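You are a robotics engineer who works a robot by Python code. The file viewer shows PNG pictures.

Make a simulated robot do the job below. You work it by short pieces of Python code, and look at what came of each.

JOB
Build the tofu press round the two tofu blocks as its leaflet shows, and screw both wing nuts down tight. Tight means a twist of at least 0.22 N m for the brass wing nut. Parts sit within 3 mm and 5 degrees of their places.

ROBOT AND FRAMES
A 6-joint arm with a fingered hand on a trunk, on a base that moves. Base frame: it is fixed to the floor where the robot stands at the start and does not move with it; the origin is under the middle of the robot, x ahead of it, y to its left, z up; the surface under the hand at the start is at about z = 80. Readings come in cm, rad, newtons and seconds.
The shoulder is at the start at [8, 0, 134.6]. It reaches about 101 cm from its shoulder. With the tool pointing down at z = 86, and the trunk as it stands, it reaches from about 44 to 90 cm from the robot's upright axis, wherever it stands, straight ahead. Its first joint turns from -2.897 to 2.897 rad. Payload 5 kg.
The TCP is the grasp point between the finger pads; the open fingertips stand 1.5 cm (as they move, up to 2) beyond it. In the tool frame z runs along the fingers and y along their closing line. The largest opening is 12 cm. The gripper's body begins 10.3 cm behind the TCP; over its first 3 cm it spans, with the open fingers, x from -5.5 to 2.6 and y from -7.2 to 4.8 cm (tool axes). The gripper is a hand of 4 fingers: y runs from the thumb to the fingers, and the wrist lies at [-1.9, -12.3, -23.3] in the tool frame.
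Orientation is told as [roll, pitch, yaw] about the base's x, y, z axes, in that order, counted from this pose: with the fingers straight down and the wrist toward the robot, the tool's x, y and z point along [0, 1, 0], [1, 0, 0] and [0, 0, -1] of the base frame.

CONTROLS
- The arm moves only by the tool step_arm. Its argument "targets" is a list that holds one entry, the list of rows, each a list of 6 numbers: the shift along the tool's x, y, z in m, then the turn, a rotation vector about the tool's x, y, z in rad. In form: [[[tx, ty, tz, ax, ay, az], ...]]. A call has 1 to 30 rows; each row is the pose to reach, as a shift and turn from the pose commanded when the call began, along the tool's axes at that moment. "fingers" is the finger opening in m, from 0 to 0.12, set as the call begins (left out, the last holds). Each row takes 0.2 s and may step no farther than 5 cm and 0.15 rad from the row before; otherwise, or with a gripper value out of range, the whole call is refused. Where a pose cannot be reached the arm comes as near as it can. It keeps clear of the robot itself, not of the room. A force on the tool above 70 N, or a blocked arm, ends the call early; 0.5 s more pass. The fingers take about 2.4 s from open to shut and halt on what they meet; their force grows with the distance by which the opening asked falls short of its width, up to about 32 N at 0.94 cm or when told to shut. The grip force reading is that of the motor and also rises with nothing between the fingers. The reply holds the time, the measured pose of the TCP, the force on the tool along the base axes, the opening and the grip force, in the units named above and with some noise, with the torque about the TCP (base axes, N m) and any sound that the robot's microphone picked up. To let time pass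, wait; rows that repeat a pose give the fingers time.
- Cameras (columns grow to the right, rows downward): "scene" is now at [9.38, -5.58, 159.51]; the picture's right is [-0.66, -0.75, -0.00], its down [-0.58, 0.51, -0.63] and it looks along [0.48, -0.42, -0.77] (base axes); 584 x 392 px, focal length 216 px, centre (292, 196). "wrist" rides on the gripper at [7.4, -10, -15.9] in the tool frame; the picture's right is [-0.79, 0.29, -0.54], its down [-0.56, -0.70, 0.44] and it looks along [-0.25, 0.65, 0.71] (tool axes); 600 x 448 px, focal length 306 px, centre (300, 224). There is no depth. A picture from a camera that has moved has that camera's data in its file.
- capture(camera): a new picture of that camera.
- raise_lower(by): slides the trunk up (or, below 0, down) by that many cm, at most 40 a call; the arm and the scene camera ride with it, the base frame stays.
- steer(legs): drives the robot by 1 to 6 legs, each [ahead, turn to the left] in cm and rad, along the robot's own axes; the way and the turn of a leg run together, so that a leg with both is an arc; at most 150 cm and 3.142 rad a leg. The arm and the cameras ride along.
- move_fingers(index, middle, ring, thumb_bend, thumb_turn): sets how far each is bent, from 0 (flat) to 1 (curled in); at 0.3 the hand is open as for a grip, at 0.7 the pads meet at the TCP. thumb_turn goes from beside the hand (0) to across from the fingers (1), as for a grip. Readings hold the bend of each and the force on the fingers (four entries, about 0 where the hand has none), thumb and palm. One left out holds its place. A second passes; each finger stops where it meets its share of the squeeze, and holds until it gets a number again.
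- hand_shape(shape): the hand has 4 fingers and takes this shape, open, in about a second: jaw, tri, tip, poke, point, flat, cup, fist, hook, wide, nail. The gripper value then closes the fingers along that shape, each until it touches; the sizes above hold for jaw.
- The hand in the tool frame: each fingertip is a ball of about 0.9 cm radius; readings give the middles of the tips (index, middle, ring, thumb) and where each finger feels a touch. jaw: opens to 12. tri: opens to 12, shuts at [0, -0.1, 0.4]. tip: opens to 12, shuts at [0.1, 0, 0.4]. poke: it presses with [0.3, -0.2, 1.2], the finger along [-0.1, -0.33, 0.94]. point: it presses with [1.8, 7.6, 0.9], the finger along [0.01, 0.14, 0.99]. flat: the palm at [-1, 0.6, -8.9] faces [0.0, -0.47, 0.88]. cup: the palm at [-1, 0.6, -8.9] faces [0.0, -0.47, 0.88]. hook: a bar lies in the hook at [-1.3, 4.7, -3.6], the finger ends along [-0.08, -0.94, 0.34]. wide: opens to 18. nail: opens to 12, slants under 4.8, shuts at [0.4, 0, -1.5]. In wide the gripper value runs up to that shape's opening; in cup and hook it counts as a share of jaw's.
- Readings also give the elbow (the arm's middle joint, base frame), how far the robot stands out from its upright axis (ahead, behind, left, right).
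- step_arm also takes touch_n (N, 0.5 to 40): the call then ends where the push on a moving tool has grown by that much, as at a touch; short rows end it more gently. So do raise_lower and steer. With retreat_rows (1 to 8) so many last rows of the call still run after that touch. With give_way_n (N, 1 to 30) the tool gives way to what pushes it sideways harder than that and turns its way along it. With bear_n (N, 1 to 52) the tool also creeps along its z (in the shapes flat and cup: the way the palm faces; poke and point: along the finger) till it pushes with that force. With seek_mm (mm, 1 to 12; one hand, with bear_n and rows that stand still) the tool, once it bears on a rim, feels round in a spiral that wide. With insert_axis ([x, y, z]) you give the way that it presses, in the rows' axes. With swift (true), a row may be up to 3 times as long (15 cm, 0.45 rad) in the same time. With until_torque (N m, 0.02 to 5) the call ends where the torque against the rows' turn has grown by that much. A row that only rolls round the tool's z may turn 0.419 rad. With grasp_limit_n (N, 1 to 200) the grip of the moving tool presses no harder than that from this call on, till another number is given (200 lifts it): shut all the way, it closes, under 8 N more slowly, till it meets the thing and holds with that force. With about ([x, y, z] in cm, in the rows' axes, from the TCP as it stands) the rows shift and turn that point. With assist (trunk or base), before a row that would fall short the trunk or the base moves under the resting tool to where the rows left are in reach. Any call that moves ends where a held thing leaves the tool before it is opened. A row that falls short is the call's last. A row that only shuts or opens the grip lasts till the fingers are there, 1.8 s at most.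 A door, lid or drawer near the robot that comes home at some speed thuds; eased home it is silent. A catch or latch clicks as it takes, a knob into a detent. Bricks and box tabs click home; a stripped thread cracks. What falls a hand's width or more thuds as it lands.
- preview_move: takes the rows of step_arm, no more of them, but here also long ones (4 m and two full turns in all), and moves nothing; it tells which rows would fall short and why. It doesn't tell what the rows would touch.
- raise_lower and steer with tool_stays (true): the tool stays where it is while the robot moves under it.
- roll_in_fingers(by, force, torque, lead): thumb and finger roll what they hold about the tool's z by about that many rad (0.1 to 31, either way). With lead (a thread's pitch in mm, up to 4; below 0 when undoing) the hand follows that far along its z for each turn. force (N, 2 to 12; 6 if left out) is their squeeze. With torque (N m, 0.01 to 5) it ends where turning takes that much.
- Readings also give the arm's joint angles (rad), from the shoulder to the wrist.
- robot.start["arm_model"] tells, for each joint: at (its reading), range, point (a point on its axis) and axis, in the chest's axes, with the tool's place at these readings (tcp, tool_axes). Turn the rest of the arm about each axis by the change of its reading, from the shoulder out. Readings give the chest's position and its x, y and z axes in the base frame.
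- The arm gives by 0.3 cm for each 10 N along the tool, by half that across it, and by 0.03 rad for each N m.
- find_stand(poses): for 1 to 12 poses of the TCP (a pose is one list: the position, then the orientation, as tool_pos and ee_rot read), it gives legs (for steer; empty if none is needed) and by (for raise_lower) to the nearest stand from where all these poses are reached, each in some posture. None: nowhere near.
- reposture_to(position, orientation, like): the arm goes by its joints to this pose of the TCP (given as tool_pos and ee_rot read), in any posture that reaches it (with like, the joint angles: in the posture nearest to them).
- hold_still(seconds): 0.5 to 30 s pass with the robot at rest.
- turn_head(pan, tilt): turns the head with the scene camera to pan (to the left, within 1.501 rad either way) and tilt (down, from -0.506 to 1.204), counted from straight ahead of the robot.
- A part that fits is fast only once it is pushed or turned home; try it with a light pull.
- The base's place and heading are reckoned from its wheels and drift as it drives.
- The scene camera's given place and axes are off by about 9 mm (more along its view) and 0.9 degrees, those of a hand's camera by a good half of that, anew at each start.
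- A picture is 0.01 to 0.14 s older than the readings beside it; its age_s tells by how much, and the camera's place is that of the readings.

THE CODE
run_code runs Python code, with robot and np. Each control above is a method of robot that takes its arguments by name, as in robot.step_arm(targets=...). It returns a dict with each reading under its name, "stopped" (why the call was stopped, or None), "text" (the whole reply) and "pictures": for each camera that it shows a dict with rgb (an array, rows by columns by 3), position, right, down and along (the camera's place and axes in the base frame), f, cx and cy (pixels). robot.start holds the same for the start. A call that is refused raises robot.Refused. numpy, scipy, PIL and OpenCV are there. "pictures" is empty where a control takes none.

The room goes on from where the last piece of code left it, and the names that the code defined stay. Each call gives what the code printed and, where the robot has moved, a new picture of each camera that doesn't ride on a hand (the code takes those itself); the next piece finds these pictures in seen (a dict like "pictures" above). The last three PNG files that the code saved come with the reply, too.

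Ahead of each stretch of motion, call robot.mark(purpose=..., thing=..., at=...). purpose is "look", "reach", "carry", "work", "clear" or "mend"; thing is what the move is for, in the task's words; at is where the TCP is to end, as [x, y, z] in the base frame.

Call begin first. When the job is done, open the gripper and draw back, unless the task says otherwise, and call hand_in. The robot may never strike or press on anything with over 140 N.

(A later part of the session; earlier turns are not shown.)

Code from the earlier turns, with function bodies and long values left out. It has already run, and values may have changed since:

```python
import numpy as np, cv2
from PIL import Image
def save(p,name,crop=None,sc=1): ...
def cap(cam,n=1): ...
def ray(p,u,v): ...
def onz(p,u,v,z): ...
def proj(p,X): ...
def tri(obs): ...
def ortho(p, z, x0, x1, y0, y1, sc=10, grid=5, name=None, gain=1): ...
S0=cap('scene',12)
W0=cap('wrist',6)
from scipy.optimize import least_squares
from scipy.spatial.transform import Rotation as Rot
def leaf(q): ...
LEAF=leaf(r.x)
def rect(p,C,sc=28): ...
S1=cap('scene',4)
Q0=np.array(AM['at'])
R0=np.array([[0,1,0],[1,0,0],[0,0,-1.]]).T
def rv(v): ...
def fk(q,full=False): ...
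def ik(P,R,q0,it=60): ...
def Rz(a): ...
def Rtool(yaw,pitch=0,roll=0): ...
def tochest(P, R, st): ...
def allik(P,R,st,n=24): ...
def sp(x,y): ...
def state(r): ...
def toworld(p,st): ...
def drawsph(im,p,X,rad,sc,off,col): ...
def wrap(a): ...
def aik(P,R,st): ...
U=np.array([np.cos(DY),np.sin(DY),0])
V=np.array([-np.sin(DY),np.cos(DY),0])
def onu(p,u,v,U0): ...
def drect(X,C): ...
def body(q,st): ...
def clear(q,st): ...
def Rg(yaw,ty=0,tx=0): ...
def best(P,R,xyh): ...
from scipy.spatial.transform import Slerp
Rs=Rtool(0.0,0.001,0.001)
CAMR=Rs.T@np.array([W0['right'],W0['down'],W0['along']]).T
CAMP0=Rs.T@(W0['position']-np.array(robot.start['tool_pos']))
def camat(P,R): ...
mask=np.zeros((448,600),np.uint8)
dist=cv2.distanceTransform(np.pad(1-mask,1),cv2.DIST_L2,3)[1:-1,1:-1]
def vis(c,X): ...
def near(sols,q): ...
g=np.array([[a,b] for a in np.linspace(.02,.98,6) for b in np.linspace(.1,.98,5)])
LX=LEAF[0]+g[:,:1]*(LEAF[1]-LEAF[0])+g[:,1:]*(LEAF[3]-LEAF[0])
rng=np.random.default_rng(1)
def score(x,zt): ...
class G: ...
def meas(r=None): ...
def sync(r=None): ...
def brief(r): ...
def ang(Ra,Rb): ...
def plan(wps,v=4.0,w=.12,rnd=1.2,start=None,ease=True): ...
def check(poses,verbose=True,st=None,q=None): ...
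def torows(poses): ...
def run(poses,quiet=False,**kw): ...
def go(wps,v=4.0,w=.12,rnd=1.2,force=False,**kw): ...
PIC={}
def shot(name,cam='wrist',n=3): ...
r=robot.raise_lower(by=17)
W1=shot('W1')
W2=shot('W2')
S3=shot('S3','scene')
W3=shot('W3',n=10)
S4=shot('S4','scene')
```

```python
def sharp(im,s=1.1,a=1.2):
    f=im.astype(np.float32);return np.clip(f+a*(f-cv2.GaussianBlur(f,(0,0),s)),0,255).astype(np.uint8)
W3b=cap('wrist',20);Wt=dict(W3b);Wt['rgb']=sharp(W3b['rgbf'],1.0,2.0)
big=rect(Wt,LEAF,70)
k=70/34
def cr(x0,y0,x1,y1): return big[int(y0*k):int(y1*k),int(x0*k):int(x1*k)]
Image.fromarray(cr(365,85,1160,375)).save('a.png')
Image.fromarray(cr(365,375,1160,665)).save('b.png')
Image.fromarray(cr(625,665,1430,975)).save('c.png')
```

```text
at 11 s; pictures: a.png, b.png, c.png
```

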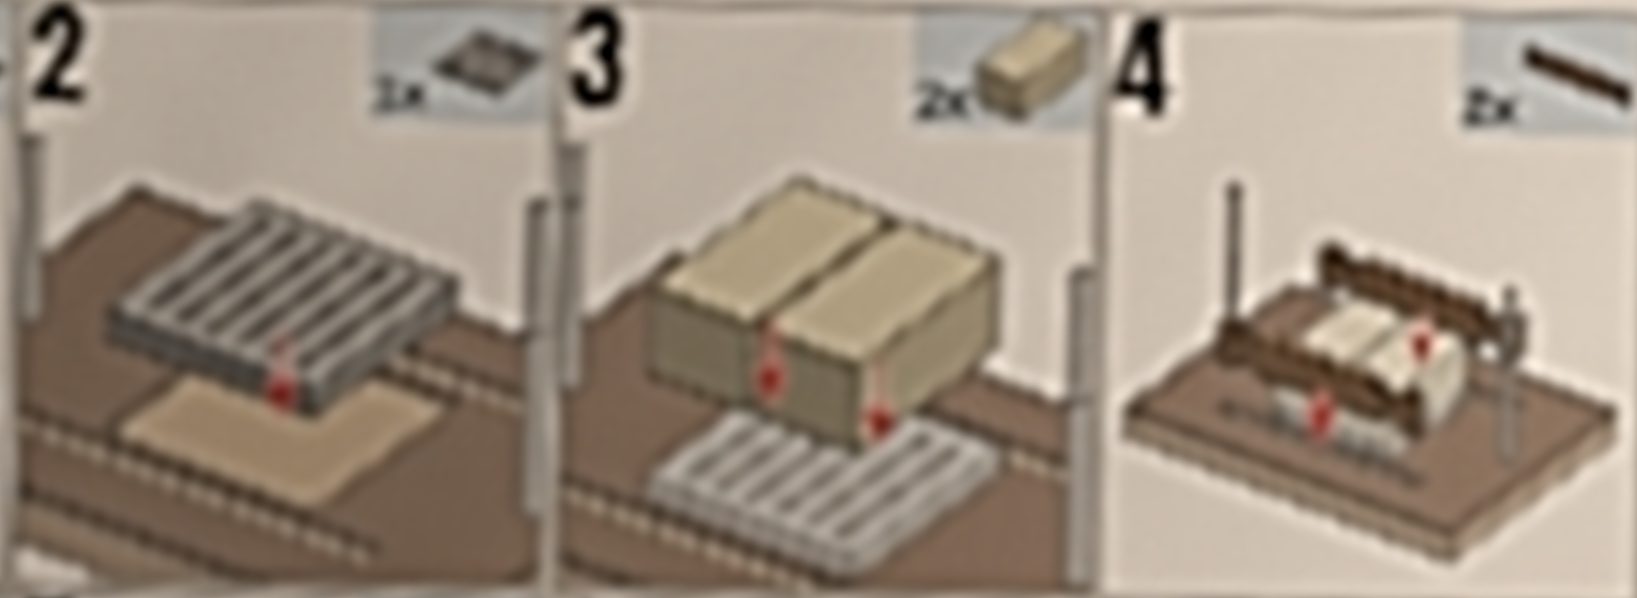

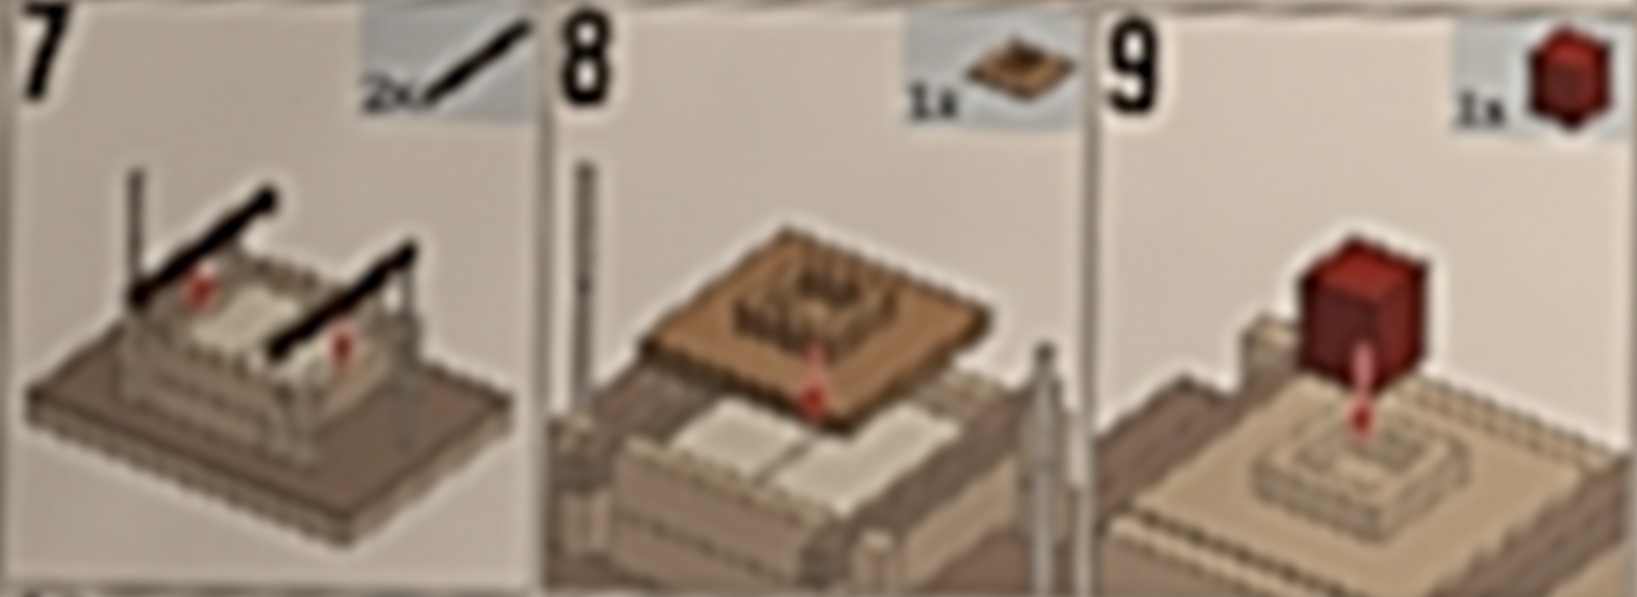

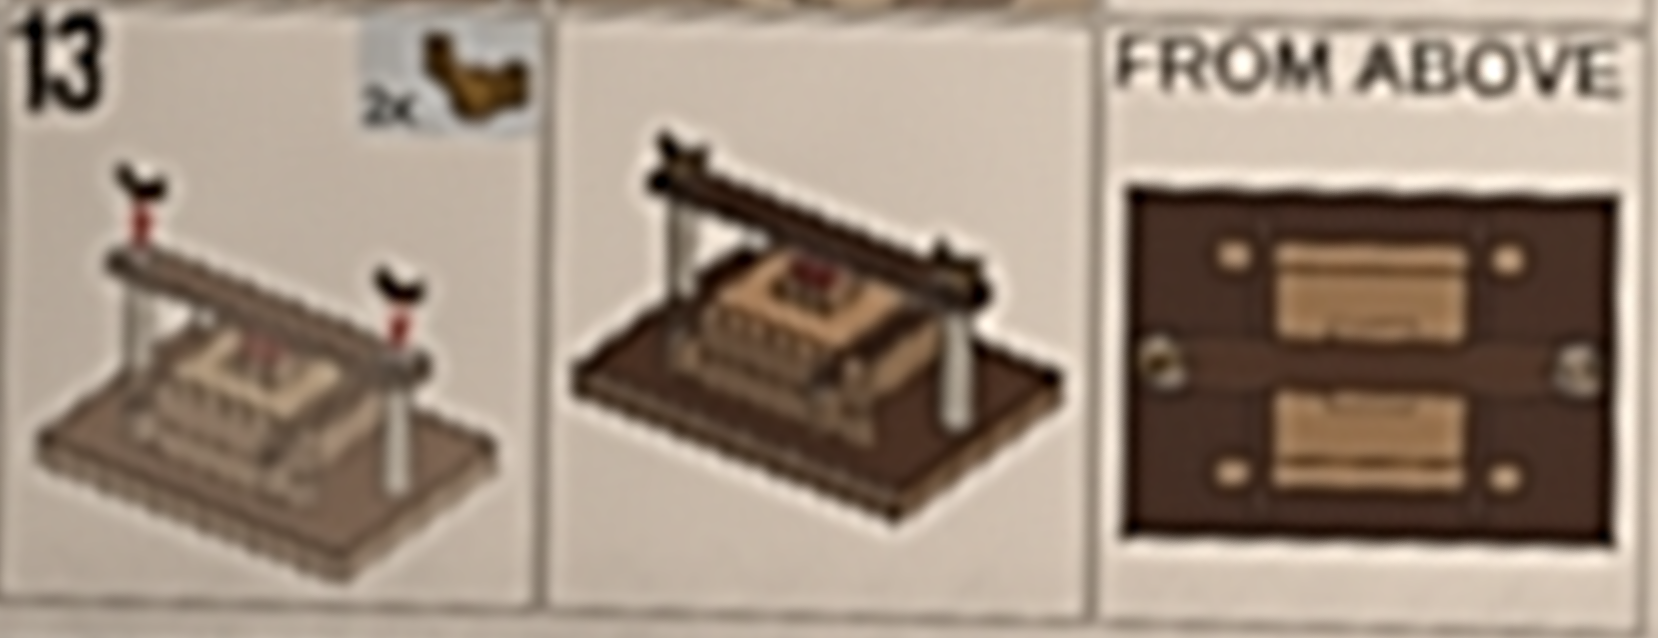

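```python
def zoom(p,name,crop,sc=4,gain=1.0,gamma=1.0,pts=None,segs=None,sh=1.0,tick=20):
    f=p['rgbf'] if 'rgbf' in p else p['rgb'].astype(np.float32)
    if sh: f=f+sh*(f-cv2.GaussianBlur(f,(0,0),1.0))
    f=255*np.clip(f*gain/255,0,1)**gamma
    im=np.ascontiguousarray(np.clip(cv2.resize(f[crop[1]:crop[3],crop[0]:crop[2]],None,fx=sc,fy=sc,interpolation=cv2.INTER_CUBIC),0,255).astype(np.uint8))
    o=np.array(crop[:2])
    if tick:
        for x in range(-(-crop[0]//tick)*tick,crop[2],tick):
            c=int((x-crop[0])*sc);cv2.line(im,(c,0),(c,8),(255,255,0),1);cv2.putText(im,str(x),(c-10,20),0,.38,(255,255,0),1)
        for y in range(-(-crop[1]//tick)*tick,crop[3],tick):
            c=int((y-crop[1])*sc);cv2.line(im,(0,c),(8,c),(255,255,0),1);cv2.putText(im,str(y),(10,c+4),0,.38,(255,255,0),1)
    if segs is not None:
        for a,b in segs:
            a=((np.array(a)-o)*sc-.5)*16;b=((np.array(b)-o)*sc-.5)*16
            if np.abs(np.r_[a,b]).max()<1e6: cv2.line(im,tuple(a.astype(int).tolist()),tuple(b.astype(int).tolist()),(0,255,255),1,cv2.LINE_AA,4)
    if pts is not None:
        for a in pts: cv2.circle(im,tuple((((np.array(a)-o)*sc-.5)*16).astype(int).tolist()),24,(255,0,255),-1,cv2.LINE_AA,4)
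    if name: Image.fromarray(im).save(name)
    return im
zoom(W0,'a.png',(20,0,360,320),4,1.3,.8)
zoom(W1,'b.png',(20,0,360,350),4,1.3,.8)
zoom(W2,'c.png',(0,0,380,448),3,1.3,.8);
```

```text
at 11 s; pictures: a.png, b.png, c.png
```

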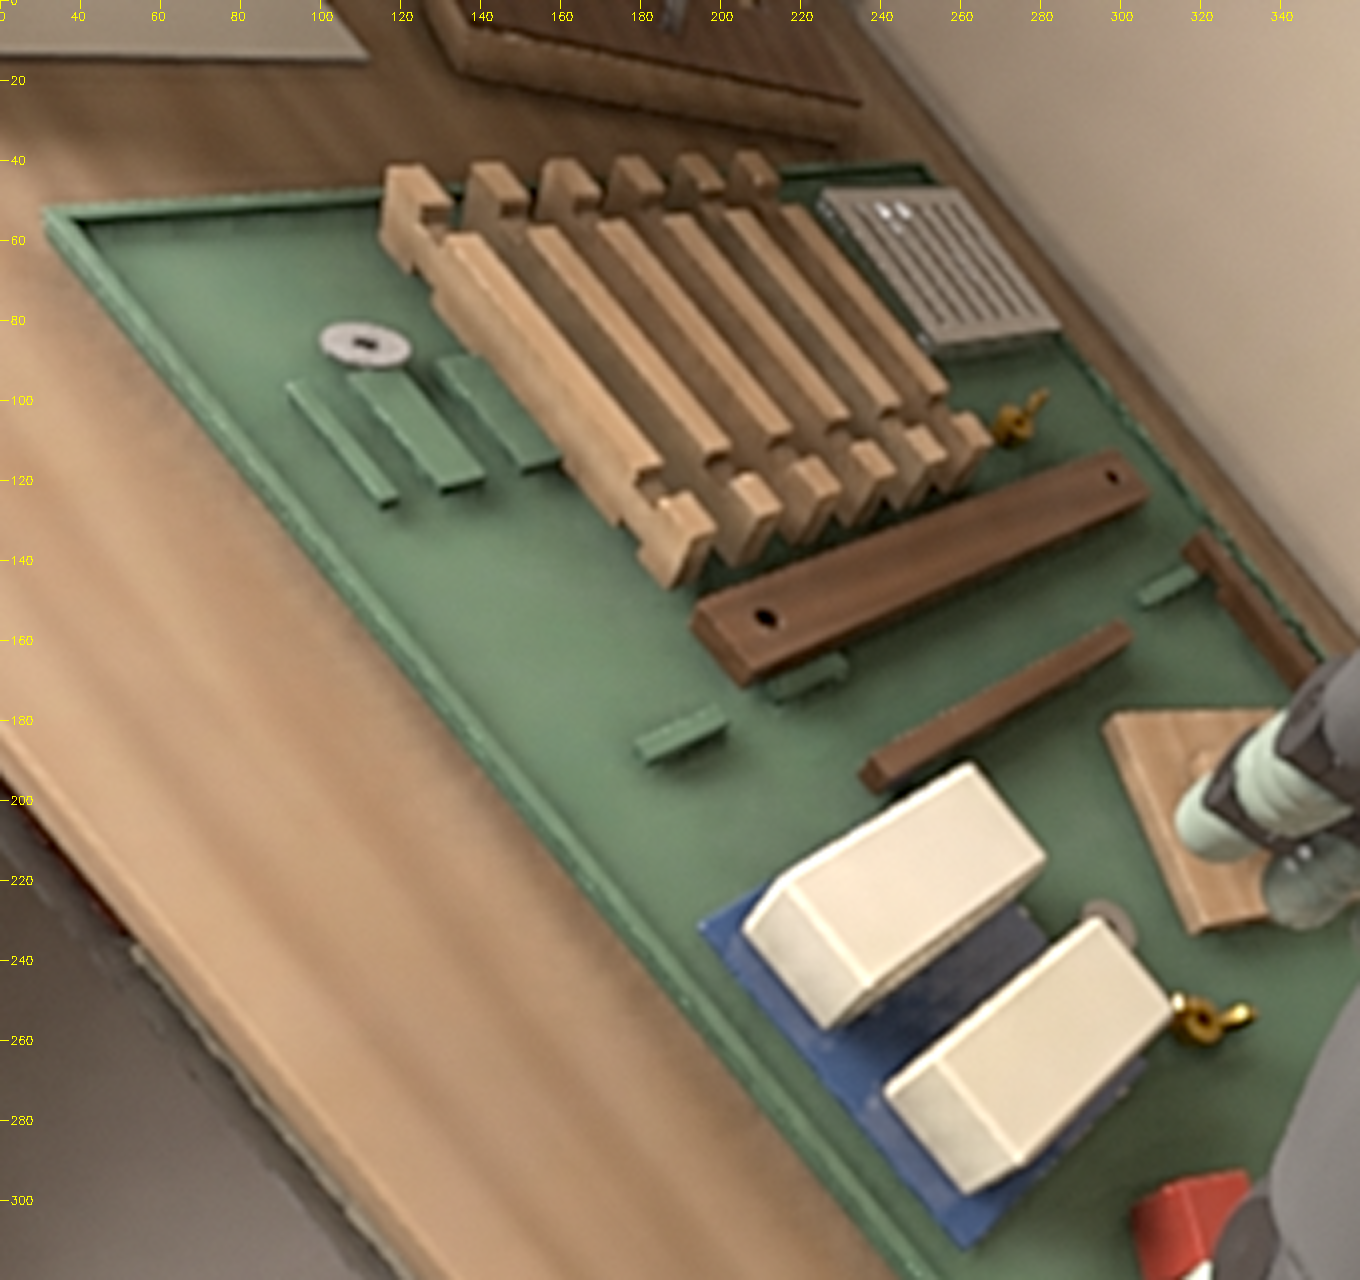

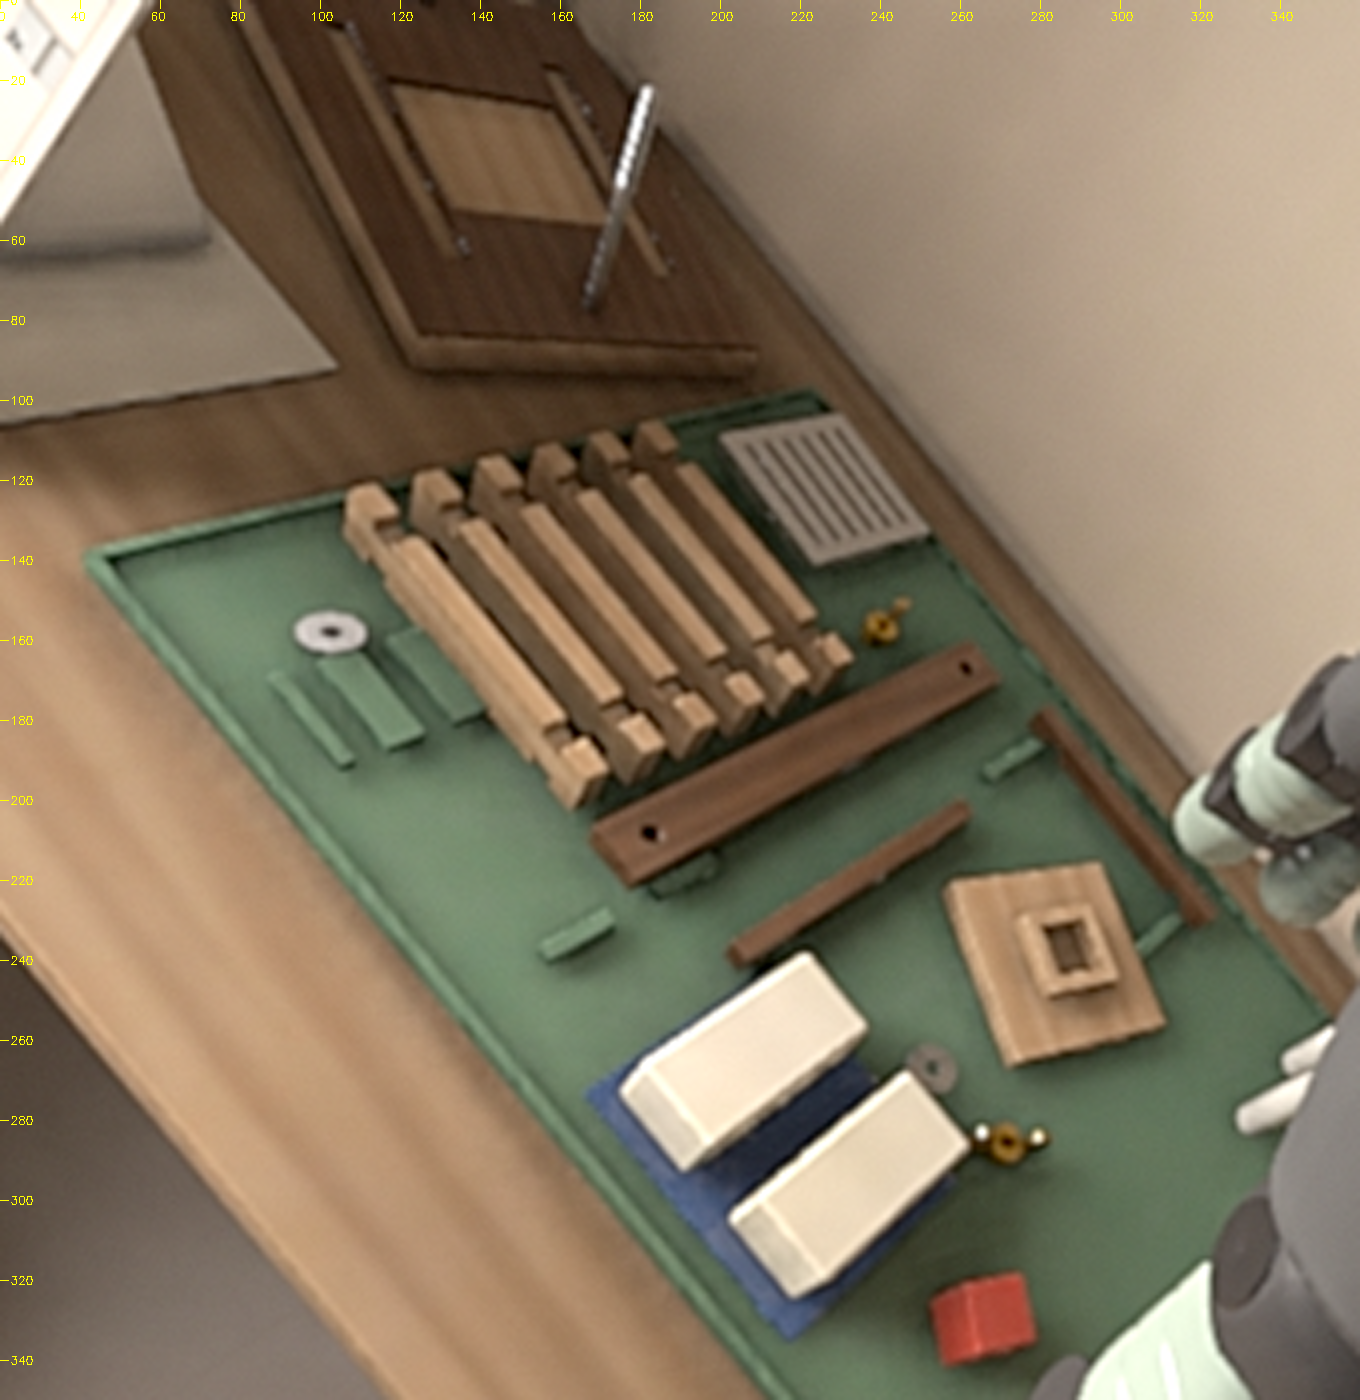

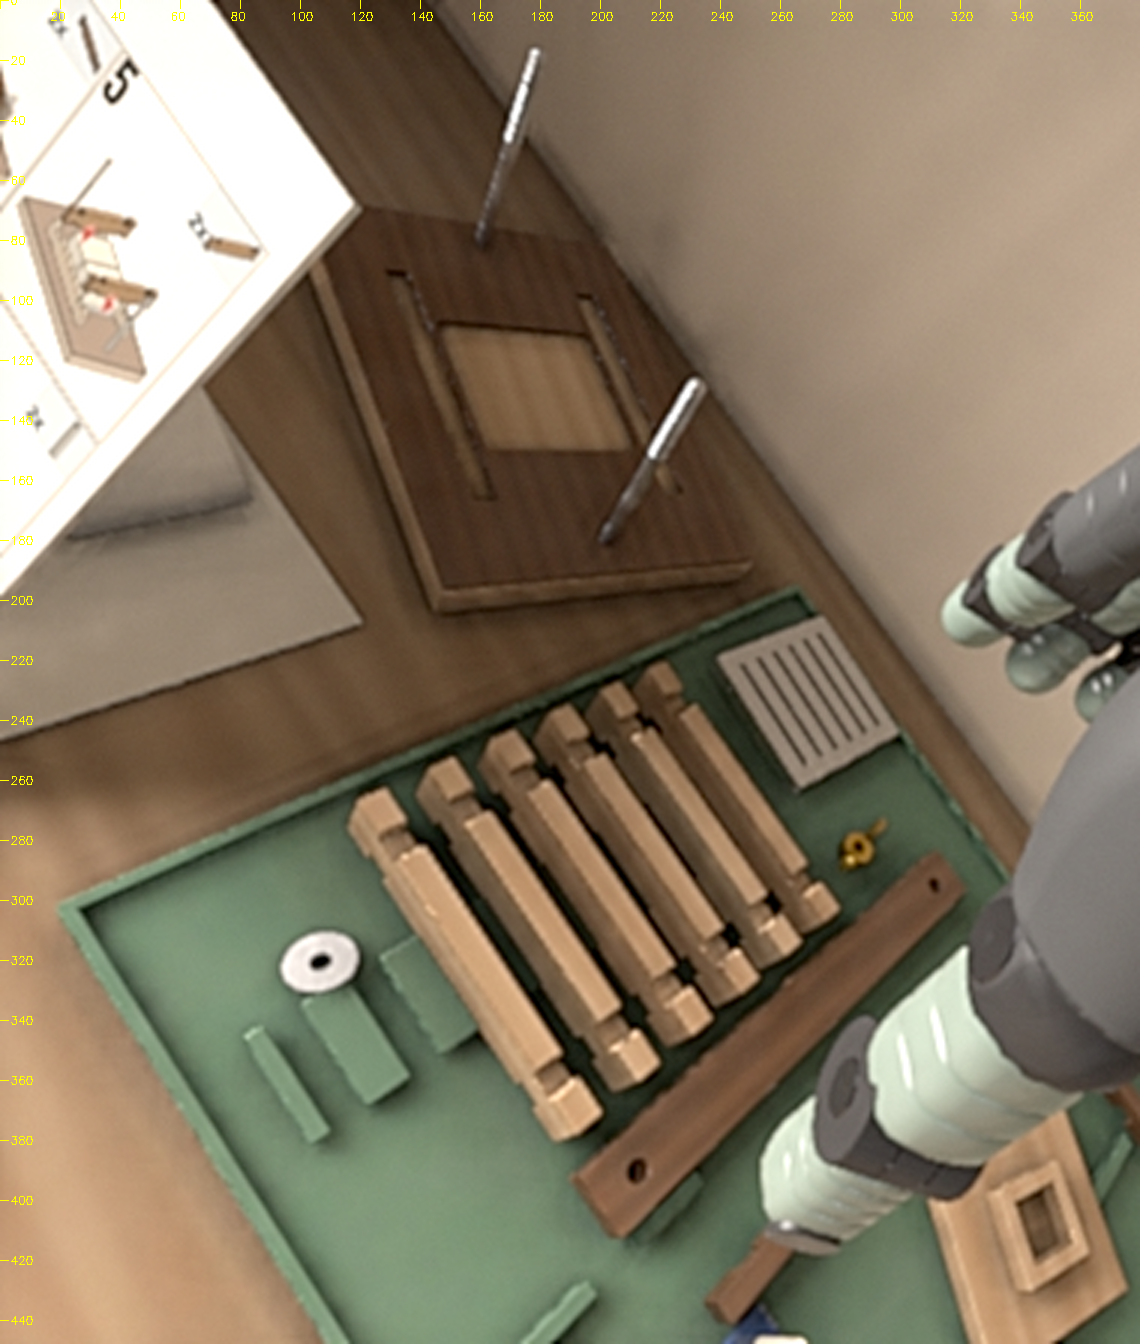

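```python
PIC['S0']=S0;PIC['S1']=S1
OBS={}
def add(name,org,sc,**kw):
    for k,v in kw.items(): OBS.setdefault(k,{})[name]=np.array(org)+np.array(v,float)/sc
add('W0',(20,0),4,wash1=(365,344),hN=(766,618),hF=(1113,478),trayFL=(46,208),foot=(371,59),bFR=(463,28),bBR=(862,103),gFL=(822,190),gBL=(955,187),gBR=(1062,327),gFR=(935,345),t1a=(972,761),t1b=(1047,855),t2a=(1100,915),t2b=(1176,1012),nut2=(1204,1019),nut1=(1016,419),mat1=(698,927),mat2=(967,1250))
add('W1',(20,0),4,wash1=(331,632),hN=(650,832),hF=(966,668),trayFL=(84,553),foot=(340,367),bFR=(417,336),bBR=(758,349),gFL=(720,434),gBL=(838,412),gBR=(930,535),gFR=(817,564),t1a=(806,950),t1b=(868,1025),t2a=(908,1070),t2b=(970,1143),nut2=(1007,1142),nut1=(882,626),mat1=(585,1096),mat2=(792,1340),rodR=(648,86),rodRf=(591,305),lid2=(1166,1023),wash2=(931,1068))
add('W2',(0,0),3,wash1=(320,961),hN=(637,1171),hF=(934,885),trayFL=(58,905),foot=(364,624),bFR=(440,590),bBR=(752,562),gFL=(718,655),gBL=(820,616),gBR=(899,733),gFR=(799,789),nut1=(858,847),rodR=(697,381),rodL=(536,49),lTR=(361,207),rodRf=(606,538),rodLf=(482,242),lid2=(1129,1288))
add('W3',(0,0),2,wash1=(645,826),hF=(843,714),lBL=(18,287),lBR=(421,772))
add('S0',(110,180),6,lTL=(80,370),lTR=(988,98),lBR=(1094,550),lBL=(355,838))
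add('S0',(265,130),6,wash1=(317,633),hN=(480,494),hF=(335,271),trayFL=(255,754),gBL=(91,279),gBR=(205,256),gFR=(242,341),gFL=(123,367),wash2=(642,385),sl1=(683,86),sl2=(727,129),deskBR=(630,97))
add('S0',(180,160),10,rodL=(222,242),rodLf=(330,460),rodR=(842,182))
zoom(S4,'a.png',(150,140,440,320),5,1.5,.85,tick=20)
zoom(S4,'b.png',(350,220,480,350),8,1.7,.85,tick=20)
zoom(W3,'c.png',(240,300,560,448),4,1.5,.85,tick=20);
```

```text
at 11 s; pictures: a.png, b.png, c.png
```

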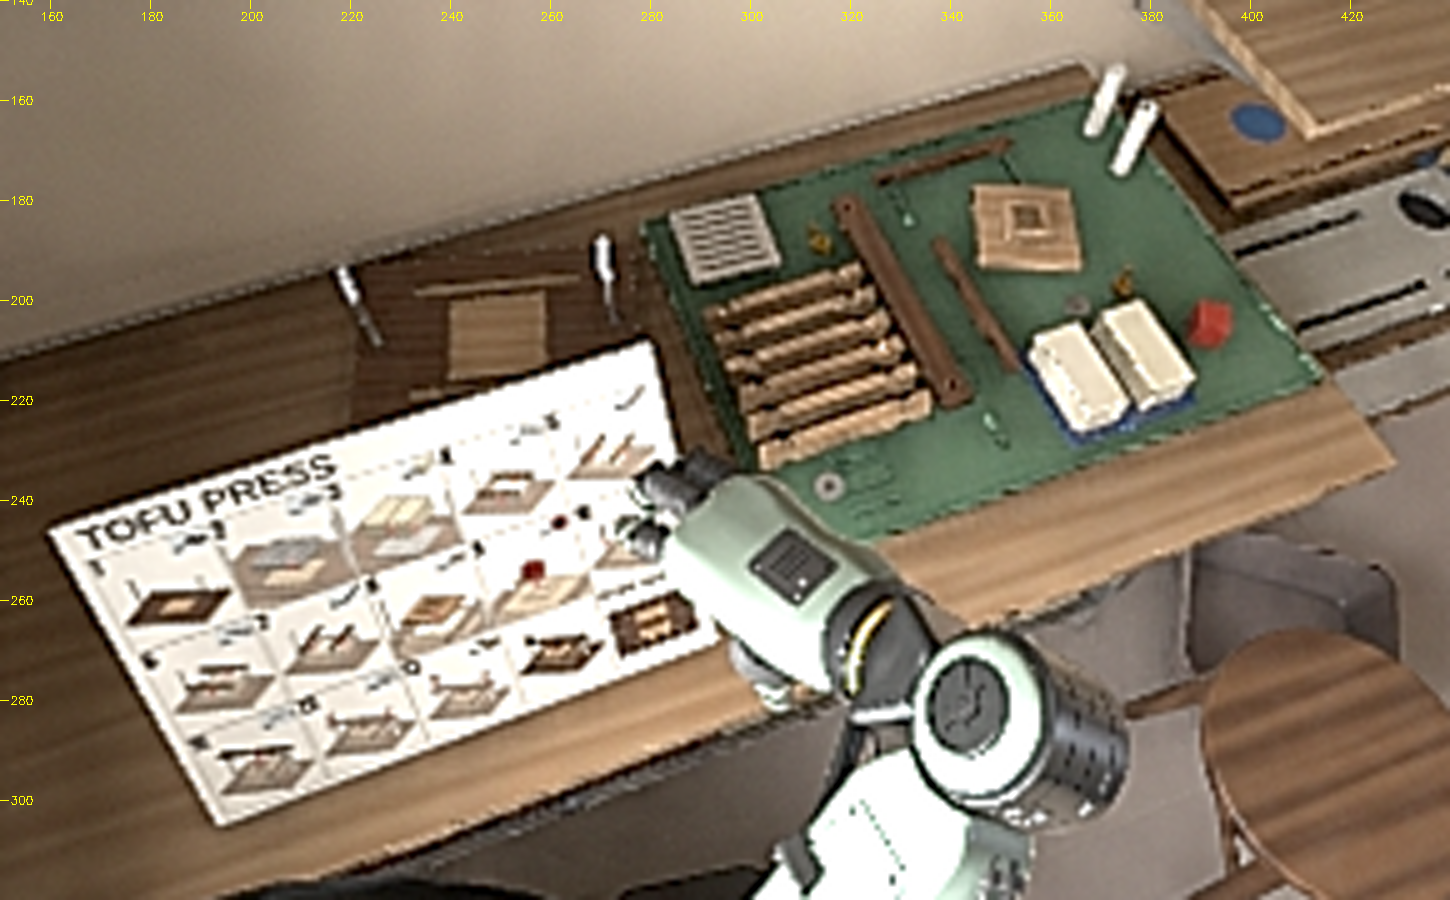

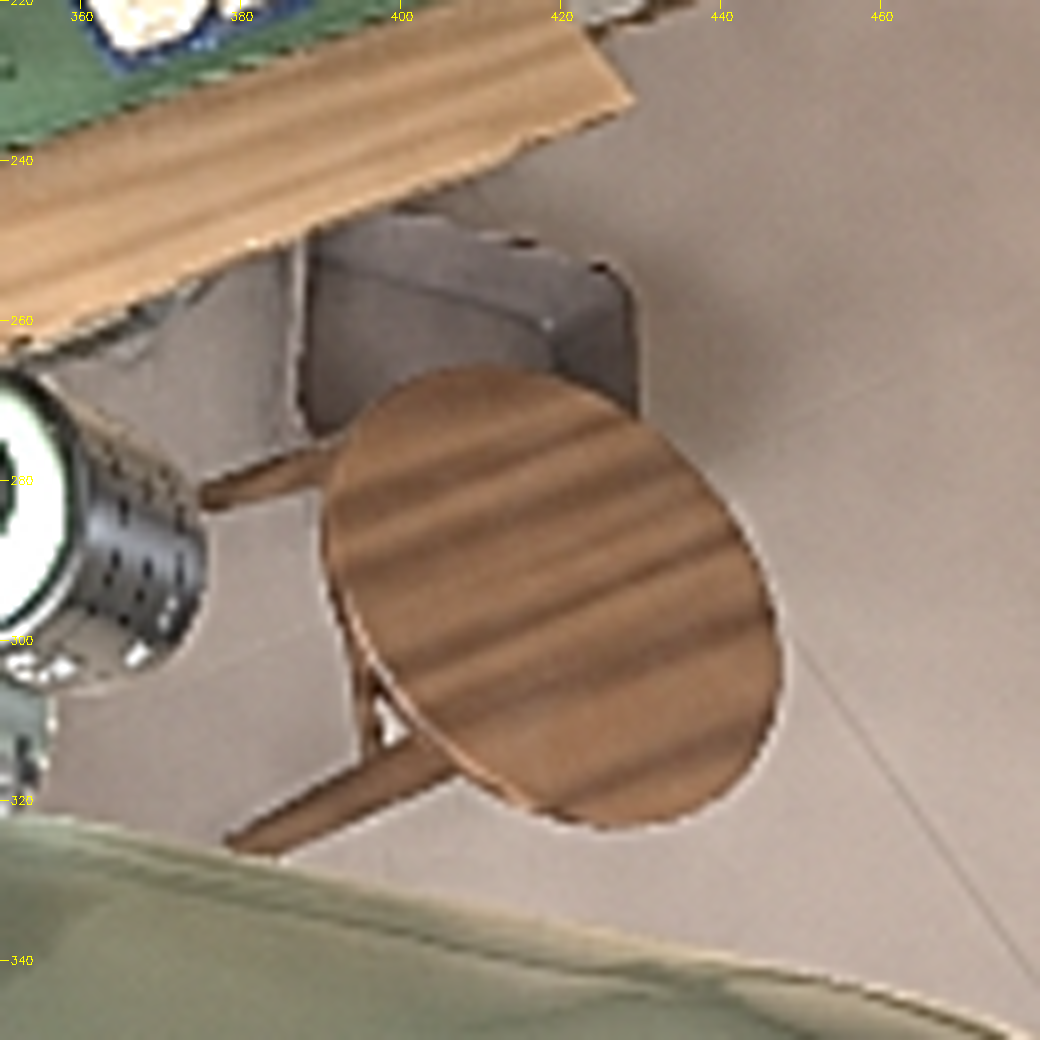

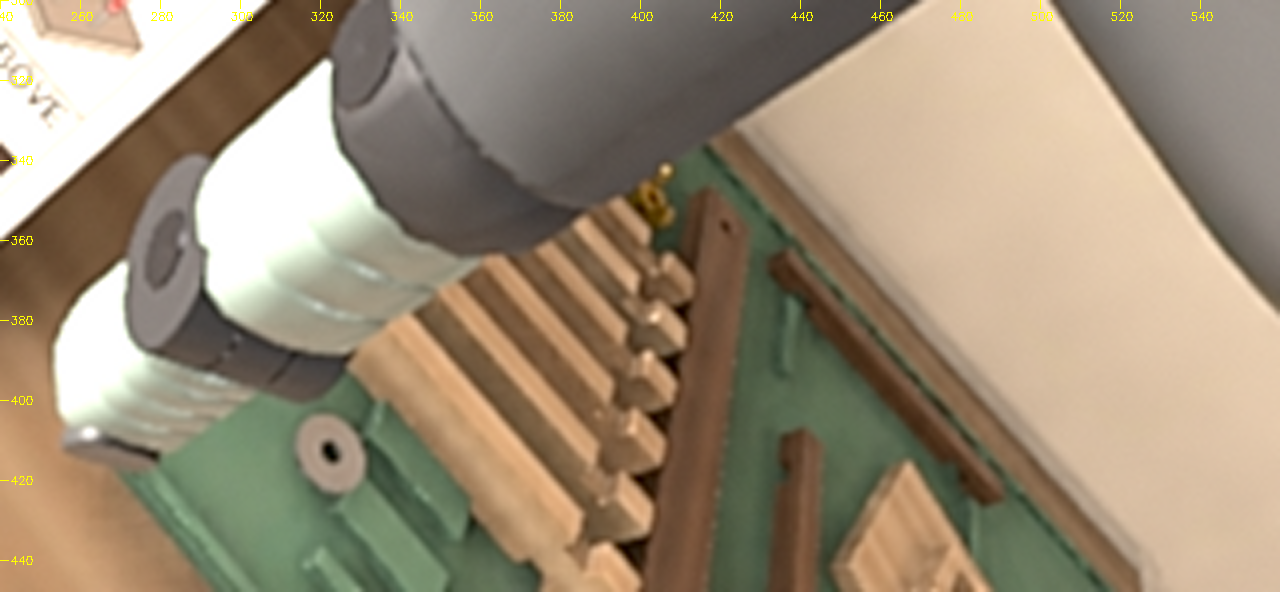

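```python
add('S4',(150,140),5,lTL=(47,531),lTR=(651,339),lBL=(221,827),wash1=(829,487),hN=(953,385),hF=(846,207),gBL=(668,208),gBR=(755,194),gFR=(780,264),gFL=(688,283),wash2=(1076,305),sl1=(1116,68),sl2=(1150,104),rodL=(339,268),rodLf=(379,343),rodR=(602,237),rodRf=(615,322),deskBR=(1088,62),deskFR=(1396,463),lid2=(1082,268))
add('S0',(265,130),6,lid2=(648,346))
add('W3',(240,300),4,wash1=(331,453),hF=(726,227))
add('W2',(0,0),2,sl2=(920,864))
CAL={'w':np.zeros(8),'s':np.zeros(8)}
def cal(p,c=None):
    k='w' if p['cx']==300 else 's';c=CAL[k] if c is None else c[k]
    if 'raw' in p: p=p['raw']
    M=np.array([p['right'],p['down'],p['along']]).T;u,_,vt=np.linalg.svd(M);M=u@vt
    M2=M@rv(c[3:6]);o=dict(p);o.update(position=p['position']+M@c[:3],right=M2[:,0],down=M2[:,1],along=M2[:,2],f=p['f']*(1+c[6]),raw=p);return o
def ba(OBS,fixf=True,extra=None):
    names=[k for k in OBS if len(OBS[k])>=2]
    X0=np.array([tri([(cal(PIC[n]),*uv) for n,uv in OBS[k].items()])[0] for k in names])
    def res(x):
        c={'w':x[:8],'s':x[8:16]};X=x[16:].reshape(-1,3);cams={n:cal(PIC[n],c) for n in PIC};out=[]
        for k,Xk in zip(names,X):
            for n,uv in OBS[k].items(): out.append((proj(cams[n],Xk)-uv)/.5)
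        out.append(x[:8]/np.array([.3,.3,.4,.006,.006,.006,1e-5 if fixf else .02,1]));out.append(x[8:16]/np.array([.5,.5,.8,.01,.01,.01,1e-5 if fixf else .02,1]))
        if extra: out.append(extra(c,dict(zip(names,X))))
        return np.concatenate(out)
    r=least_squares(res,np.r_[CAL['w'],CAL['s'],X0.ravel()],loss='soft_l1',f_scale=1.5,x_scale='jac')
    c={'w':r.x[:8],'s':r.x[8:16]};X=dict(zip(names,r.x[16:].reshape(-1,3)))
    return c,X,r
for ff in (False,True):
    c,PT,r=ba(OBS,ff);print('cost',r.cost,np.round(c['w'],4).tolist(),np.round(c['s'],4).tolist())
CAL=c
for k,X in PT.items(): print(k,X,'uv %.1f %.1f'%(X@U,X@V),{n:np.round(proj(cal(PIC[n]),X)-uv,1).tolist() for n,uv in OBS[k].items()})
C4=cal(S4);C1=cal(S1)
print('feet',onz(C4,350+210/8,220+497/8,0),onz(C4,350+232/8,220+843/8,0))
print('seat',tri([(C4,350+552/8,220+595/8),(C1,747/2.2,402/2.2)]))
print('bin',[onz(C4,350+a/8,220+b/8,28) for a,b in [(300,235),(305,430),(630,275)]])
```

```text
cost 185.37598541998702 [-0.9996, 0.1071, -0.2566, 0.0028, -0.0006, -0.0068, 0.0039, 0.0] [-0.0535, -0.3885, 0.655, -0.0068, -0.0025, 0.0027, 0.0219, -0.0]
cost 188.4113302509207 [-1.0388, 0.0436, -0.1796, 0.0023, 0.0007, -0.0072, 0.0, -0.0] [-0.0863, -0.3435, 2.2433, -0.0063, -0.0025, 0.0024, 0.0, -0.0]
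wash1 [ 35.47 -41.34  81.57] uv 47.3 -27.1 {'W0': [0.1, -0.1], 'W1': [0.2, -0.2], 'W2': [-0.1, 0.6], 'W3': [-0.1, -0.6], 'S0': [0.0, 0.4], 'S4': [0.3, 0.3]}
hN [ 35.25 -57.43  82.5 ] uv 52.4 -42.3 {'W0': [0.1, -0.1], 'W1': [0.0, 0.0], 'W2': [0.1, -0.1], 'S0': [0.4, 0.4], 'S4': [-0.0, 0.4]}
hF [ 57.39 -65.55  82.64] uv 76.0 -42.6 {'W0': [-0.2, -0.1], 'W1': [0.1, -0.1], 'W2': [0.3, -0.1], 'W3': [-0.4, -0.0], 'S0': [0.2, -0.1], 'S4': [1.3, 0.3]}
trayFL [ 32.41 -32.83  81.2 ] uv 41.5 -20.1 {'W0': [-0.3, 0.3], 'W1': [0.3, -0.5], 'W2': [-0.1, 0.0], 'S0': [0.1, -0.4]}
foot [ 49.61 -31.26  80.52] uv 57.2 -12.9 {'W0': [0.0, -0.0], 'W1': [0.3, 0.0], 'W2': [-0.3, -0.0]}
bFR [ 52.86 -32.79  82.27] uv 60.8 -13.2 {'W0': [0.1, 0.0], 'W1': [-0.2, -0.0], 'W2': [0.1, -0.0]}
bBR [ 68.61 -44.19  83.21] uv 79.4 -18.7 {'W0': [-0.4, 0.1], 'W1': [0.0, -0.2], 'W2': [0.3, 0.1]}
gFL [ 61.27 -46.16  82.23] uv 73.2 -23.0 {'W0': [0.0, 0.2], 'W1': [0.2, -0.1], 'W2': [-0.3, -0.1], 'S0': [-0.2, -0.0], 'S4': [0.9, -0.1]}
gBL [ 69.67 -50.    82.49] uv 82.4 -23.8 {'W0': [-0.5, 0.2], 'W1': [0.5, -0.1], 'W2': [0.4, -0.4], 'S0': [0.1, 0.3], 'S4': [0.5, 1.2]}
gBR [ 65.79 -58.98  82.4 ] uv 81.7 -33.6 {'W0': [-0.3, 0.5], 'W1': [0.1, -0.8], 'W2': [0.1, -0.1], 'S0': [0.2, -0.1], 'S4': [0.3, 0.1]}
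gFR [ 57.14 -54.97  82.19] uv 72.2 -32.7 {'W0': [0.3, 0.2], 'W1': [-0.6, 0.1], 'W2': [-0.0, -0.4], 'S0': [0.1, -0.1], 'S4': [0.4, -0.2]}
t1a [ 32.56 -66.36  85.59] uv 52.9 -51.6 {'W0': [-0.2, -0.2], 'W1': [0.3, 0.2]}
t1b [ 31.17 -70.52  85.35] uv 53.0 -56.0 {'W0': [0.1, 0.1], 'W1': [-0.1, -0.1]}
t2a [ 30.26 -73.24  85.4 ] uv 53.0 -58.9 {'W0': [-0.1, -0.2], 'W1': [0.2, 0.2]}
t2b [ 29.11 -77.68  84.75] uv 53.4 -63.5 {'W0': [-0.2, -0.3], 'W1': [0.3, 0.4]}
nut2 [ 31.61 -80.11  82.36] uv 56.6 -64.9 {'W0': [-0.1, -0.1], 'W1': [0.1, 0.1]}
nut1 [ 56.32 -60.05  82.32] uv 73.2 -37.8 {'W0': [-0.2, 0.3], 'W1': [-0.1, -0.4], 'W2': [0.3, 0.1]}
mat1 [ 23.03 -62.05  81.68] uv 42.5 -50.8 {'W0': [0.2, 0.1], 'W1': [-0.3, -0.2]}
mat2 [ 18.72 -75.14  80.86] uv 42.8 -64.6 {'W0': [-0.0, -0.1], 'W1': [0.0, 0.1]}
rodR [ 61.93 -36.54  96.92] uv 70.6 -13.7 {'W1': [0.7, -0.1], 'W2': [-0.3, -0.1], 'S0': [-0.0, 0.0], 'S4': [0.2, 0.7]}
rodRf [ 62.1  -36.7   83.25] uv 70.8 -13.8 {'W1': [-0.2, 0.0], 'W2': [0.1, 0.0], 'S4': [-0.1, -0.2]}
lid2 [ 43.7  -86.12  82.37] uv 70.0 -66.6 {'W1': [-0.3, 0.0], 'W2': [-0.1, 0.7], 'S4': [-1.8, -15.6], 'S0': [-3.0, -16.9]}
wash2 [ 33.98 -75.35  80.6 ] uv 57.2 -59.6 {'W1': [0.4, -0.3], 'S0': [0.2, 1.4], 'S4': [-0.0, 0.4]}
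rodL [ 75.04 -17.02  96.88] uv 76.4 9.1 {'W2': [-0.3, 0.1], 'S0': [0.1, -0.2], 'S4': [-0.2, -0.8]}
lTR [ 45.61 -29.74 106.6 ] uv 52.9 -12.8 {'W2': [0.1, -0.0], 'S0': [0.1, -0.2], 'S4': [-0.0, 0.8]}
rodLf [ 75.24 -17.29  83.36] uv 76.7 8.9 {'W2': [-0.4, 0.2], 'S0': [-0.1, -1.5], 'S4': [-0.2, -0.3]}
lBL [45.59 14.46 81.04] uv 38.1 28.9 {'W3': [0.1, 0.0], 'S0': [-0.1, -0.0], 'S4': [0.1, 0.2]}
lBR [ 31.91 -24.7   79.93] uv 38.3 -12.6 {'W3': [0.1, 0.1], 'S0': [-0.3, 0.1]}
lTL [ 61.09  10.09 105.04] uv 54.2 29.9 {'S0': [-0.1, 0.2], 'S4': [0.1, -0.2]}
sl1 [ 49.19 -97.55  89.49] uv 79.0 -75.5 {'S0': [-0.2, -0.1], 'S4': [0.2, 0.1]}
sl2 [ 40.45 -80.21 101.97] uv 64.9 -62.1 {'S0': [-5.1, -4.4], 'S4': [-6.6, 0.3], 'W2': [0.0, 0.4]}
deskBR [  58.57 -109.53   76.49] uv 91.8 -83.6 {'S0': [0.4, 0.1], 'S4': [-0.5, -0.2]}
feet [  1.01 -82.12   0.  ] [-17.99 -60.23   0.  ]
seat (array([-15.67, -74.86,  45.85]), [array([0.1, 0. ]), array([-0.1,  0. ])])
bin [array([ 11.09, -93.93,  28.  ]), array([  0.75, -80.21,  28.  ]), array([  -9.52, -112.75,   28.  ])]
at 11 s; pictures: none, as the robot has not moved
```

```python
del OBS['lid2']['S0'],OBS['lid2']['S4'],OBS['sl2']['W2']
add('W2',(0,0),2,sl1=(920,864))
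for n in ('W0','W1','W2','W3'):
    p=PIC[n];P,R=p['tool'];M=R.T@np.array([p['right'],p['down'],p['along']]).T
    print(n,R.T@(p['position']-P),np.round(Rot.from_matrix(CAMR.T@M).as_rotvec(),4).tolist())
def ex(c,X):
    o=[]
    for g in (['hN','hF'],['bFR','bBR','rodRf','rodLf'],['gFL','gBL','gBR','gFR'],['rodR','rodL'],['mat1','mat2'],['t1a','t1b','t2a','t2b'],['lBL','lBR'],['lTL','lTR'],['nut1','nut2'],['sl1','sl2']):
        z=np.array([X[k][2] for k in g]);o.append((z-z.mean())/.06)
    o.append((X['rodR']-X['rodRf'])[:2]/.06);o.append((X['rodL']-X['rodLf'])[:2]/.06)
    return np.concatenate(o)
for ff in (False,True):
    c,PT,r=ba(OBS,ff,ex);print('cost',r.cost,np.round(c['w'],4).tolist(),np.round(c['s'],4).tolist())
CAL=c
for k,X in PT.items(): print(k,X,'uv %.1f %.1f'%(X@U,X@V),{n:np.round(proj(cal(PIC[n]),X)-uv,1).tolist() for n,uv in OBS[k].items()})
im=zoom(W2,None,(230,160,430,430),4,1.2,.8)
p=cal(W2);P,R=W2['tool']
for t in W2['tips']: drawsph(im,p,P+R@t,.9,4,np.array([230,160]),(0,255,255))
Image.fromarray(im).save('a.png')
```

```text
W0 [  7.37 -10.16 -15.79] [-0.0, 0.0, 0.0]
W1 [  7.41 -10.13 -15.76] [-0.0017, -0.0024, -0.0016]
W2 [  7.37  -9.92 -15.77] [-0.0013, -0.0002, -0.0029]
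W3 [  7.37 -10.21 -15.82] [-0.0003, -0.0005, -0.0008]
cost 47.66547886784054 [-0.8276, 0.101, -0.4294, 0.0026, -0.0024, -0.0066, 0.0048, -0.0] [-0.131, -0.4553, 1.0065, -0.0072, -0.0004, 0.0083, 0.0066, 0.0]
cost 48.56962841843612 [-0.9576, 0.0716, -0.2686, 0.0018, -0.0014, -0.0067, 0.0, 0.0] [-0.1786, -0.3838, 1.5251, -0.0073, 0.0001, 0.0083, 0.0, -0.0]
wash1 [ 35.35 -41.31  81.62] uv 47.1 -27.1 {'W0': [-0.1, 0.0], 'W1': [0.3, -0.1], 'W2': [-0.2, 0.6], 'W3': [-0.0, -0.7], 'S0': [-0.1, -0.1], 'S4': [0.1, -0.1]}
hN [ 35.09 -57.41  82.62] uv 52.3 -42.4 {'W0': [-0.0, -0.2], 'W1': [0.1, 0.1], 'W2': [-0.0, 0.2], 'S0': [0.0, -0.1], 'S4': [-0.4, -0.1]}
hF [ 57.27 -65.53  82.63] uv 75.9 -42.6 {'W0': [-0.2, 0.0], 'W1': [0.1, -0.0], 'W2': [0.2, -0.0], 'W3': [-0.2, 0.0], 'S0': [-0.3, -0.1], 'S4': [0.8, 0.2]}
trayFL [ 32.28 -32.8   81.28] uv 41.4 -20.1 {'W0': [-0.4, 0.4], 'W1': [0.5, -0.5], 'W2': [-0.1, -0.1], 'S0': [0.1, -0.9]}
foot [ 49.46 -31.25  80.61] uv 57.1 -12.9 {'W0': [-0.0, -0.1], 'W1': [0.4, 0.1], 'W2': [-0.3, -0.0]}
bFR [ 52.04 -33.15  83.12] uv 60.1 -13.8 {'W0': [0.2, -1.8], 'W1': [-0.1, -0.3], 'W2': [0.1, 1.3]}
bBR [ 68.57 -44.14  83.17] uv 79.4 -18.7 {'W0': [-0.5, 0.2], 'W1': [0.1, -0.1], 'W2': [0.3, -0.1]}
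gFL [ 60.99 -46.17  82.42] uv 72.9 -23.1 {'W0': [0.0, -0.1], 'W1': [0.3, -0.2], 'W2': [-0.3, 0.0], 'S0': [-0.1, -0.0], 'S4': [0.9, -0.1]}
gBL [ 69.58 -49.99  82.45] uv 82.3 -23.8 {'W0': [-0.5, 0.4], 'W1': [0.6, 0.0], 'W2': [0.4, -0.4], 'S0': [-0.2, 0.5], 'S4': [0.2, 1.3]}
gBR [ 65.6  -58.97  82.44] uv 81.5 -33.6 {'W0': [-0.4, 0.6], 'W1': [0.2, -0.7], 'W2': [0.1, 0.1], 'S0': [-0.1, -0.0], 'S4': [-0.1, 0.1]}
gFR [ 56.82 -54.95  82.42] uv 71.9 -32.8 {'W0': [0.3, -0.1], 'W1': [-0.6, 0.0], 'W2': [0.0, -0.0], 'S0': [0.1, -0.1], 'S4': [0.3, -0.3]}
t1a [ 32.62 -66.36  85.42] uv 52.9 -51.6 {'W0': [-0.4, -0.0], 'W1': [0.5, 0.1]}
t1b [ 31.04 -70.5   85.42] uv 52.8 -56.1 {'W0': [0.0, 0.1], 'W1': [-0.0, -0.1]}
t2a [ 30.16 -73.23  85.42] uv 52.9 -58.9 {'W0': [-0.2, -0.1], 'W1': [0.3, 0.2]}
t2b [ 28.57 -77.42  85.41] uv 52.8 -63.4 {'W0': [0.1, -0.5], 'W1': [-0.1, 0.7]}
nut2 [ 31.5  -80.09  82.38] uv 56.5 -64.9 {'W0': [-0.1, -0.1], 'W1': [0.1, 0.1]}
nut1 [ 56.16 -60.02  82.38] uv 73.0 -37.8 {'W0': [-0.3, 0.2], 'W1': [-0.0, -0.4], 'W2': [0.3, 0.1]}
mat1 [ 23.04 -62.03  81.5 ] uv 42.5 -50.8 {'W0': [0.0, 0.3], 'W1': [-0.0, -0.3]}
mat2 [ 18.37 -74.94  81.49] uv 42.4 -64.5 {'W0': [0.1, -0.2], 'W1': [-0.2, 0.2]}
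rodR [ 61.99 -36.56  96.88] uv 70.6 -13.7 {'W1': [1.3, 0.3], 'W2': [0.1, -0.1], 'S0': [-0.2, 0.1], 'S4': [-0.1, 0.7]}
rodRf [ 62.02 -36.6   83.19] uv 70.7 -13.8 {'W1': [-0.3, 0.2], 'W2': [-0.4, -0.0], 'S4': [-0.3, 0.0]}
lid2 [ 43.73 -86.2   82.27] uv 70.0 -66.6 {'W1': [0.1, -0.0], 'W2': [-0.1, 0.0]}
wash2 [ 33.48 -75.15  81.18] uv 56.7 -59.6 {'W1': [0.2, -0.1], 'S0': [0.2, 0.9], 'S4': [-0.1, -0.0]}
rodL [ 75.18 -17.    96.87] uv 76.5 9.1 {'W2': [0.4, 0.1], 'S0': [0.2, 0.1], 'S4': [-0.3, -0.6]}
lTR [ 45.57 -29.74 106.64] uv 52.9 -12.8 {'W2': [0.0, -0.0], 'S0': [0.1, -0.2], 'S4': [-0.1, 0.7]}
rodLf [ 75.21 -17.04  83.18] uv 76.6 9.1 {'W2': [-1.3, 0.2], 'S0': [-0.2, -0.6], 'S4': [-0.4, 0.4]}
lBL [46.09 15.04 80.34] uv 38.4 29.6 {'W3': [-0.0, -0.0], 'S0': [0.1, -0.2], 'S4': [-0.1, 0.1]}
lBR [ 31.6  -24.56  80.34] uv 38.0 -12.6 {'W3': [-0.1, -0.0], 'S0': [0.1, -0.2]}
lTL [ 60.13   9.95 106.63] uv 53.3 29.5 {'S0': [-0.3, -0.0], 'S4': [0.4, 0.0]}
sl1 [ 48.57 -97.78  89.6 ] uv 78.5 -75.9 {'S0': [-0.1, -0.2], 'S4': [0.3, -0.0], 'W2': [-0.1, 0.0]}
sl2 [ 42.82 -95.81  89.6 ] uv 72.4 -76.0 {'S0': [0.2, -0.1], 'S4': [-0.2, 0.1]}
deskBR [  57.88 -109.73   76.55] uv 91.2 -84.1 {'S0': [0.4, 0.1], 'S4': [-0.5, -0.2]}
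at 11 s; pictures: a.png
```

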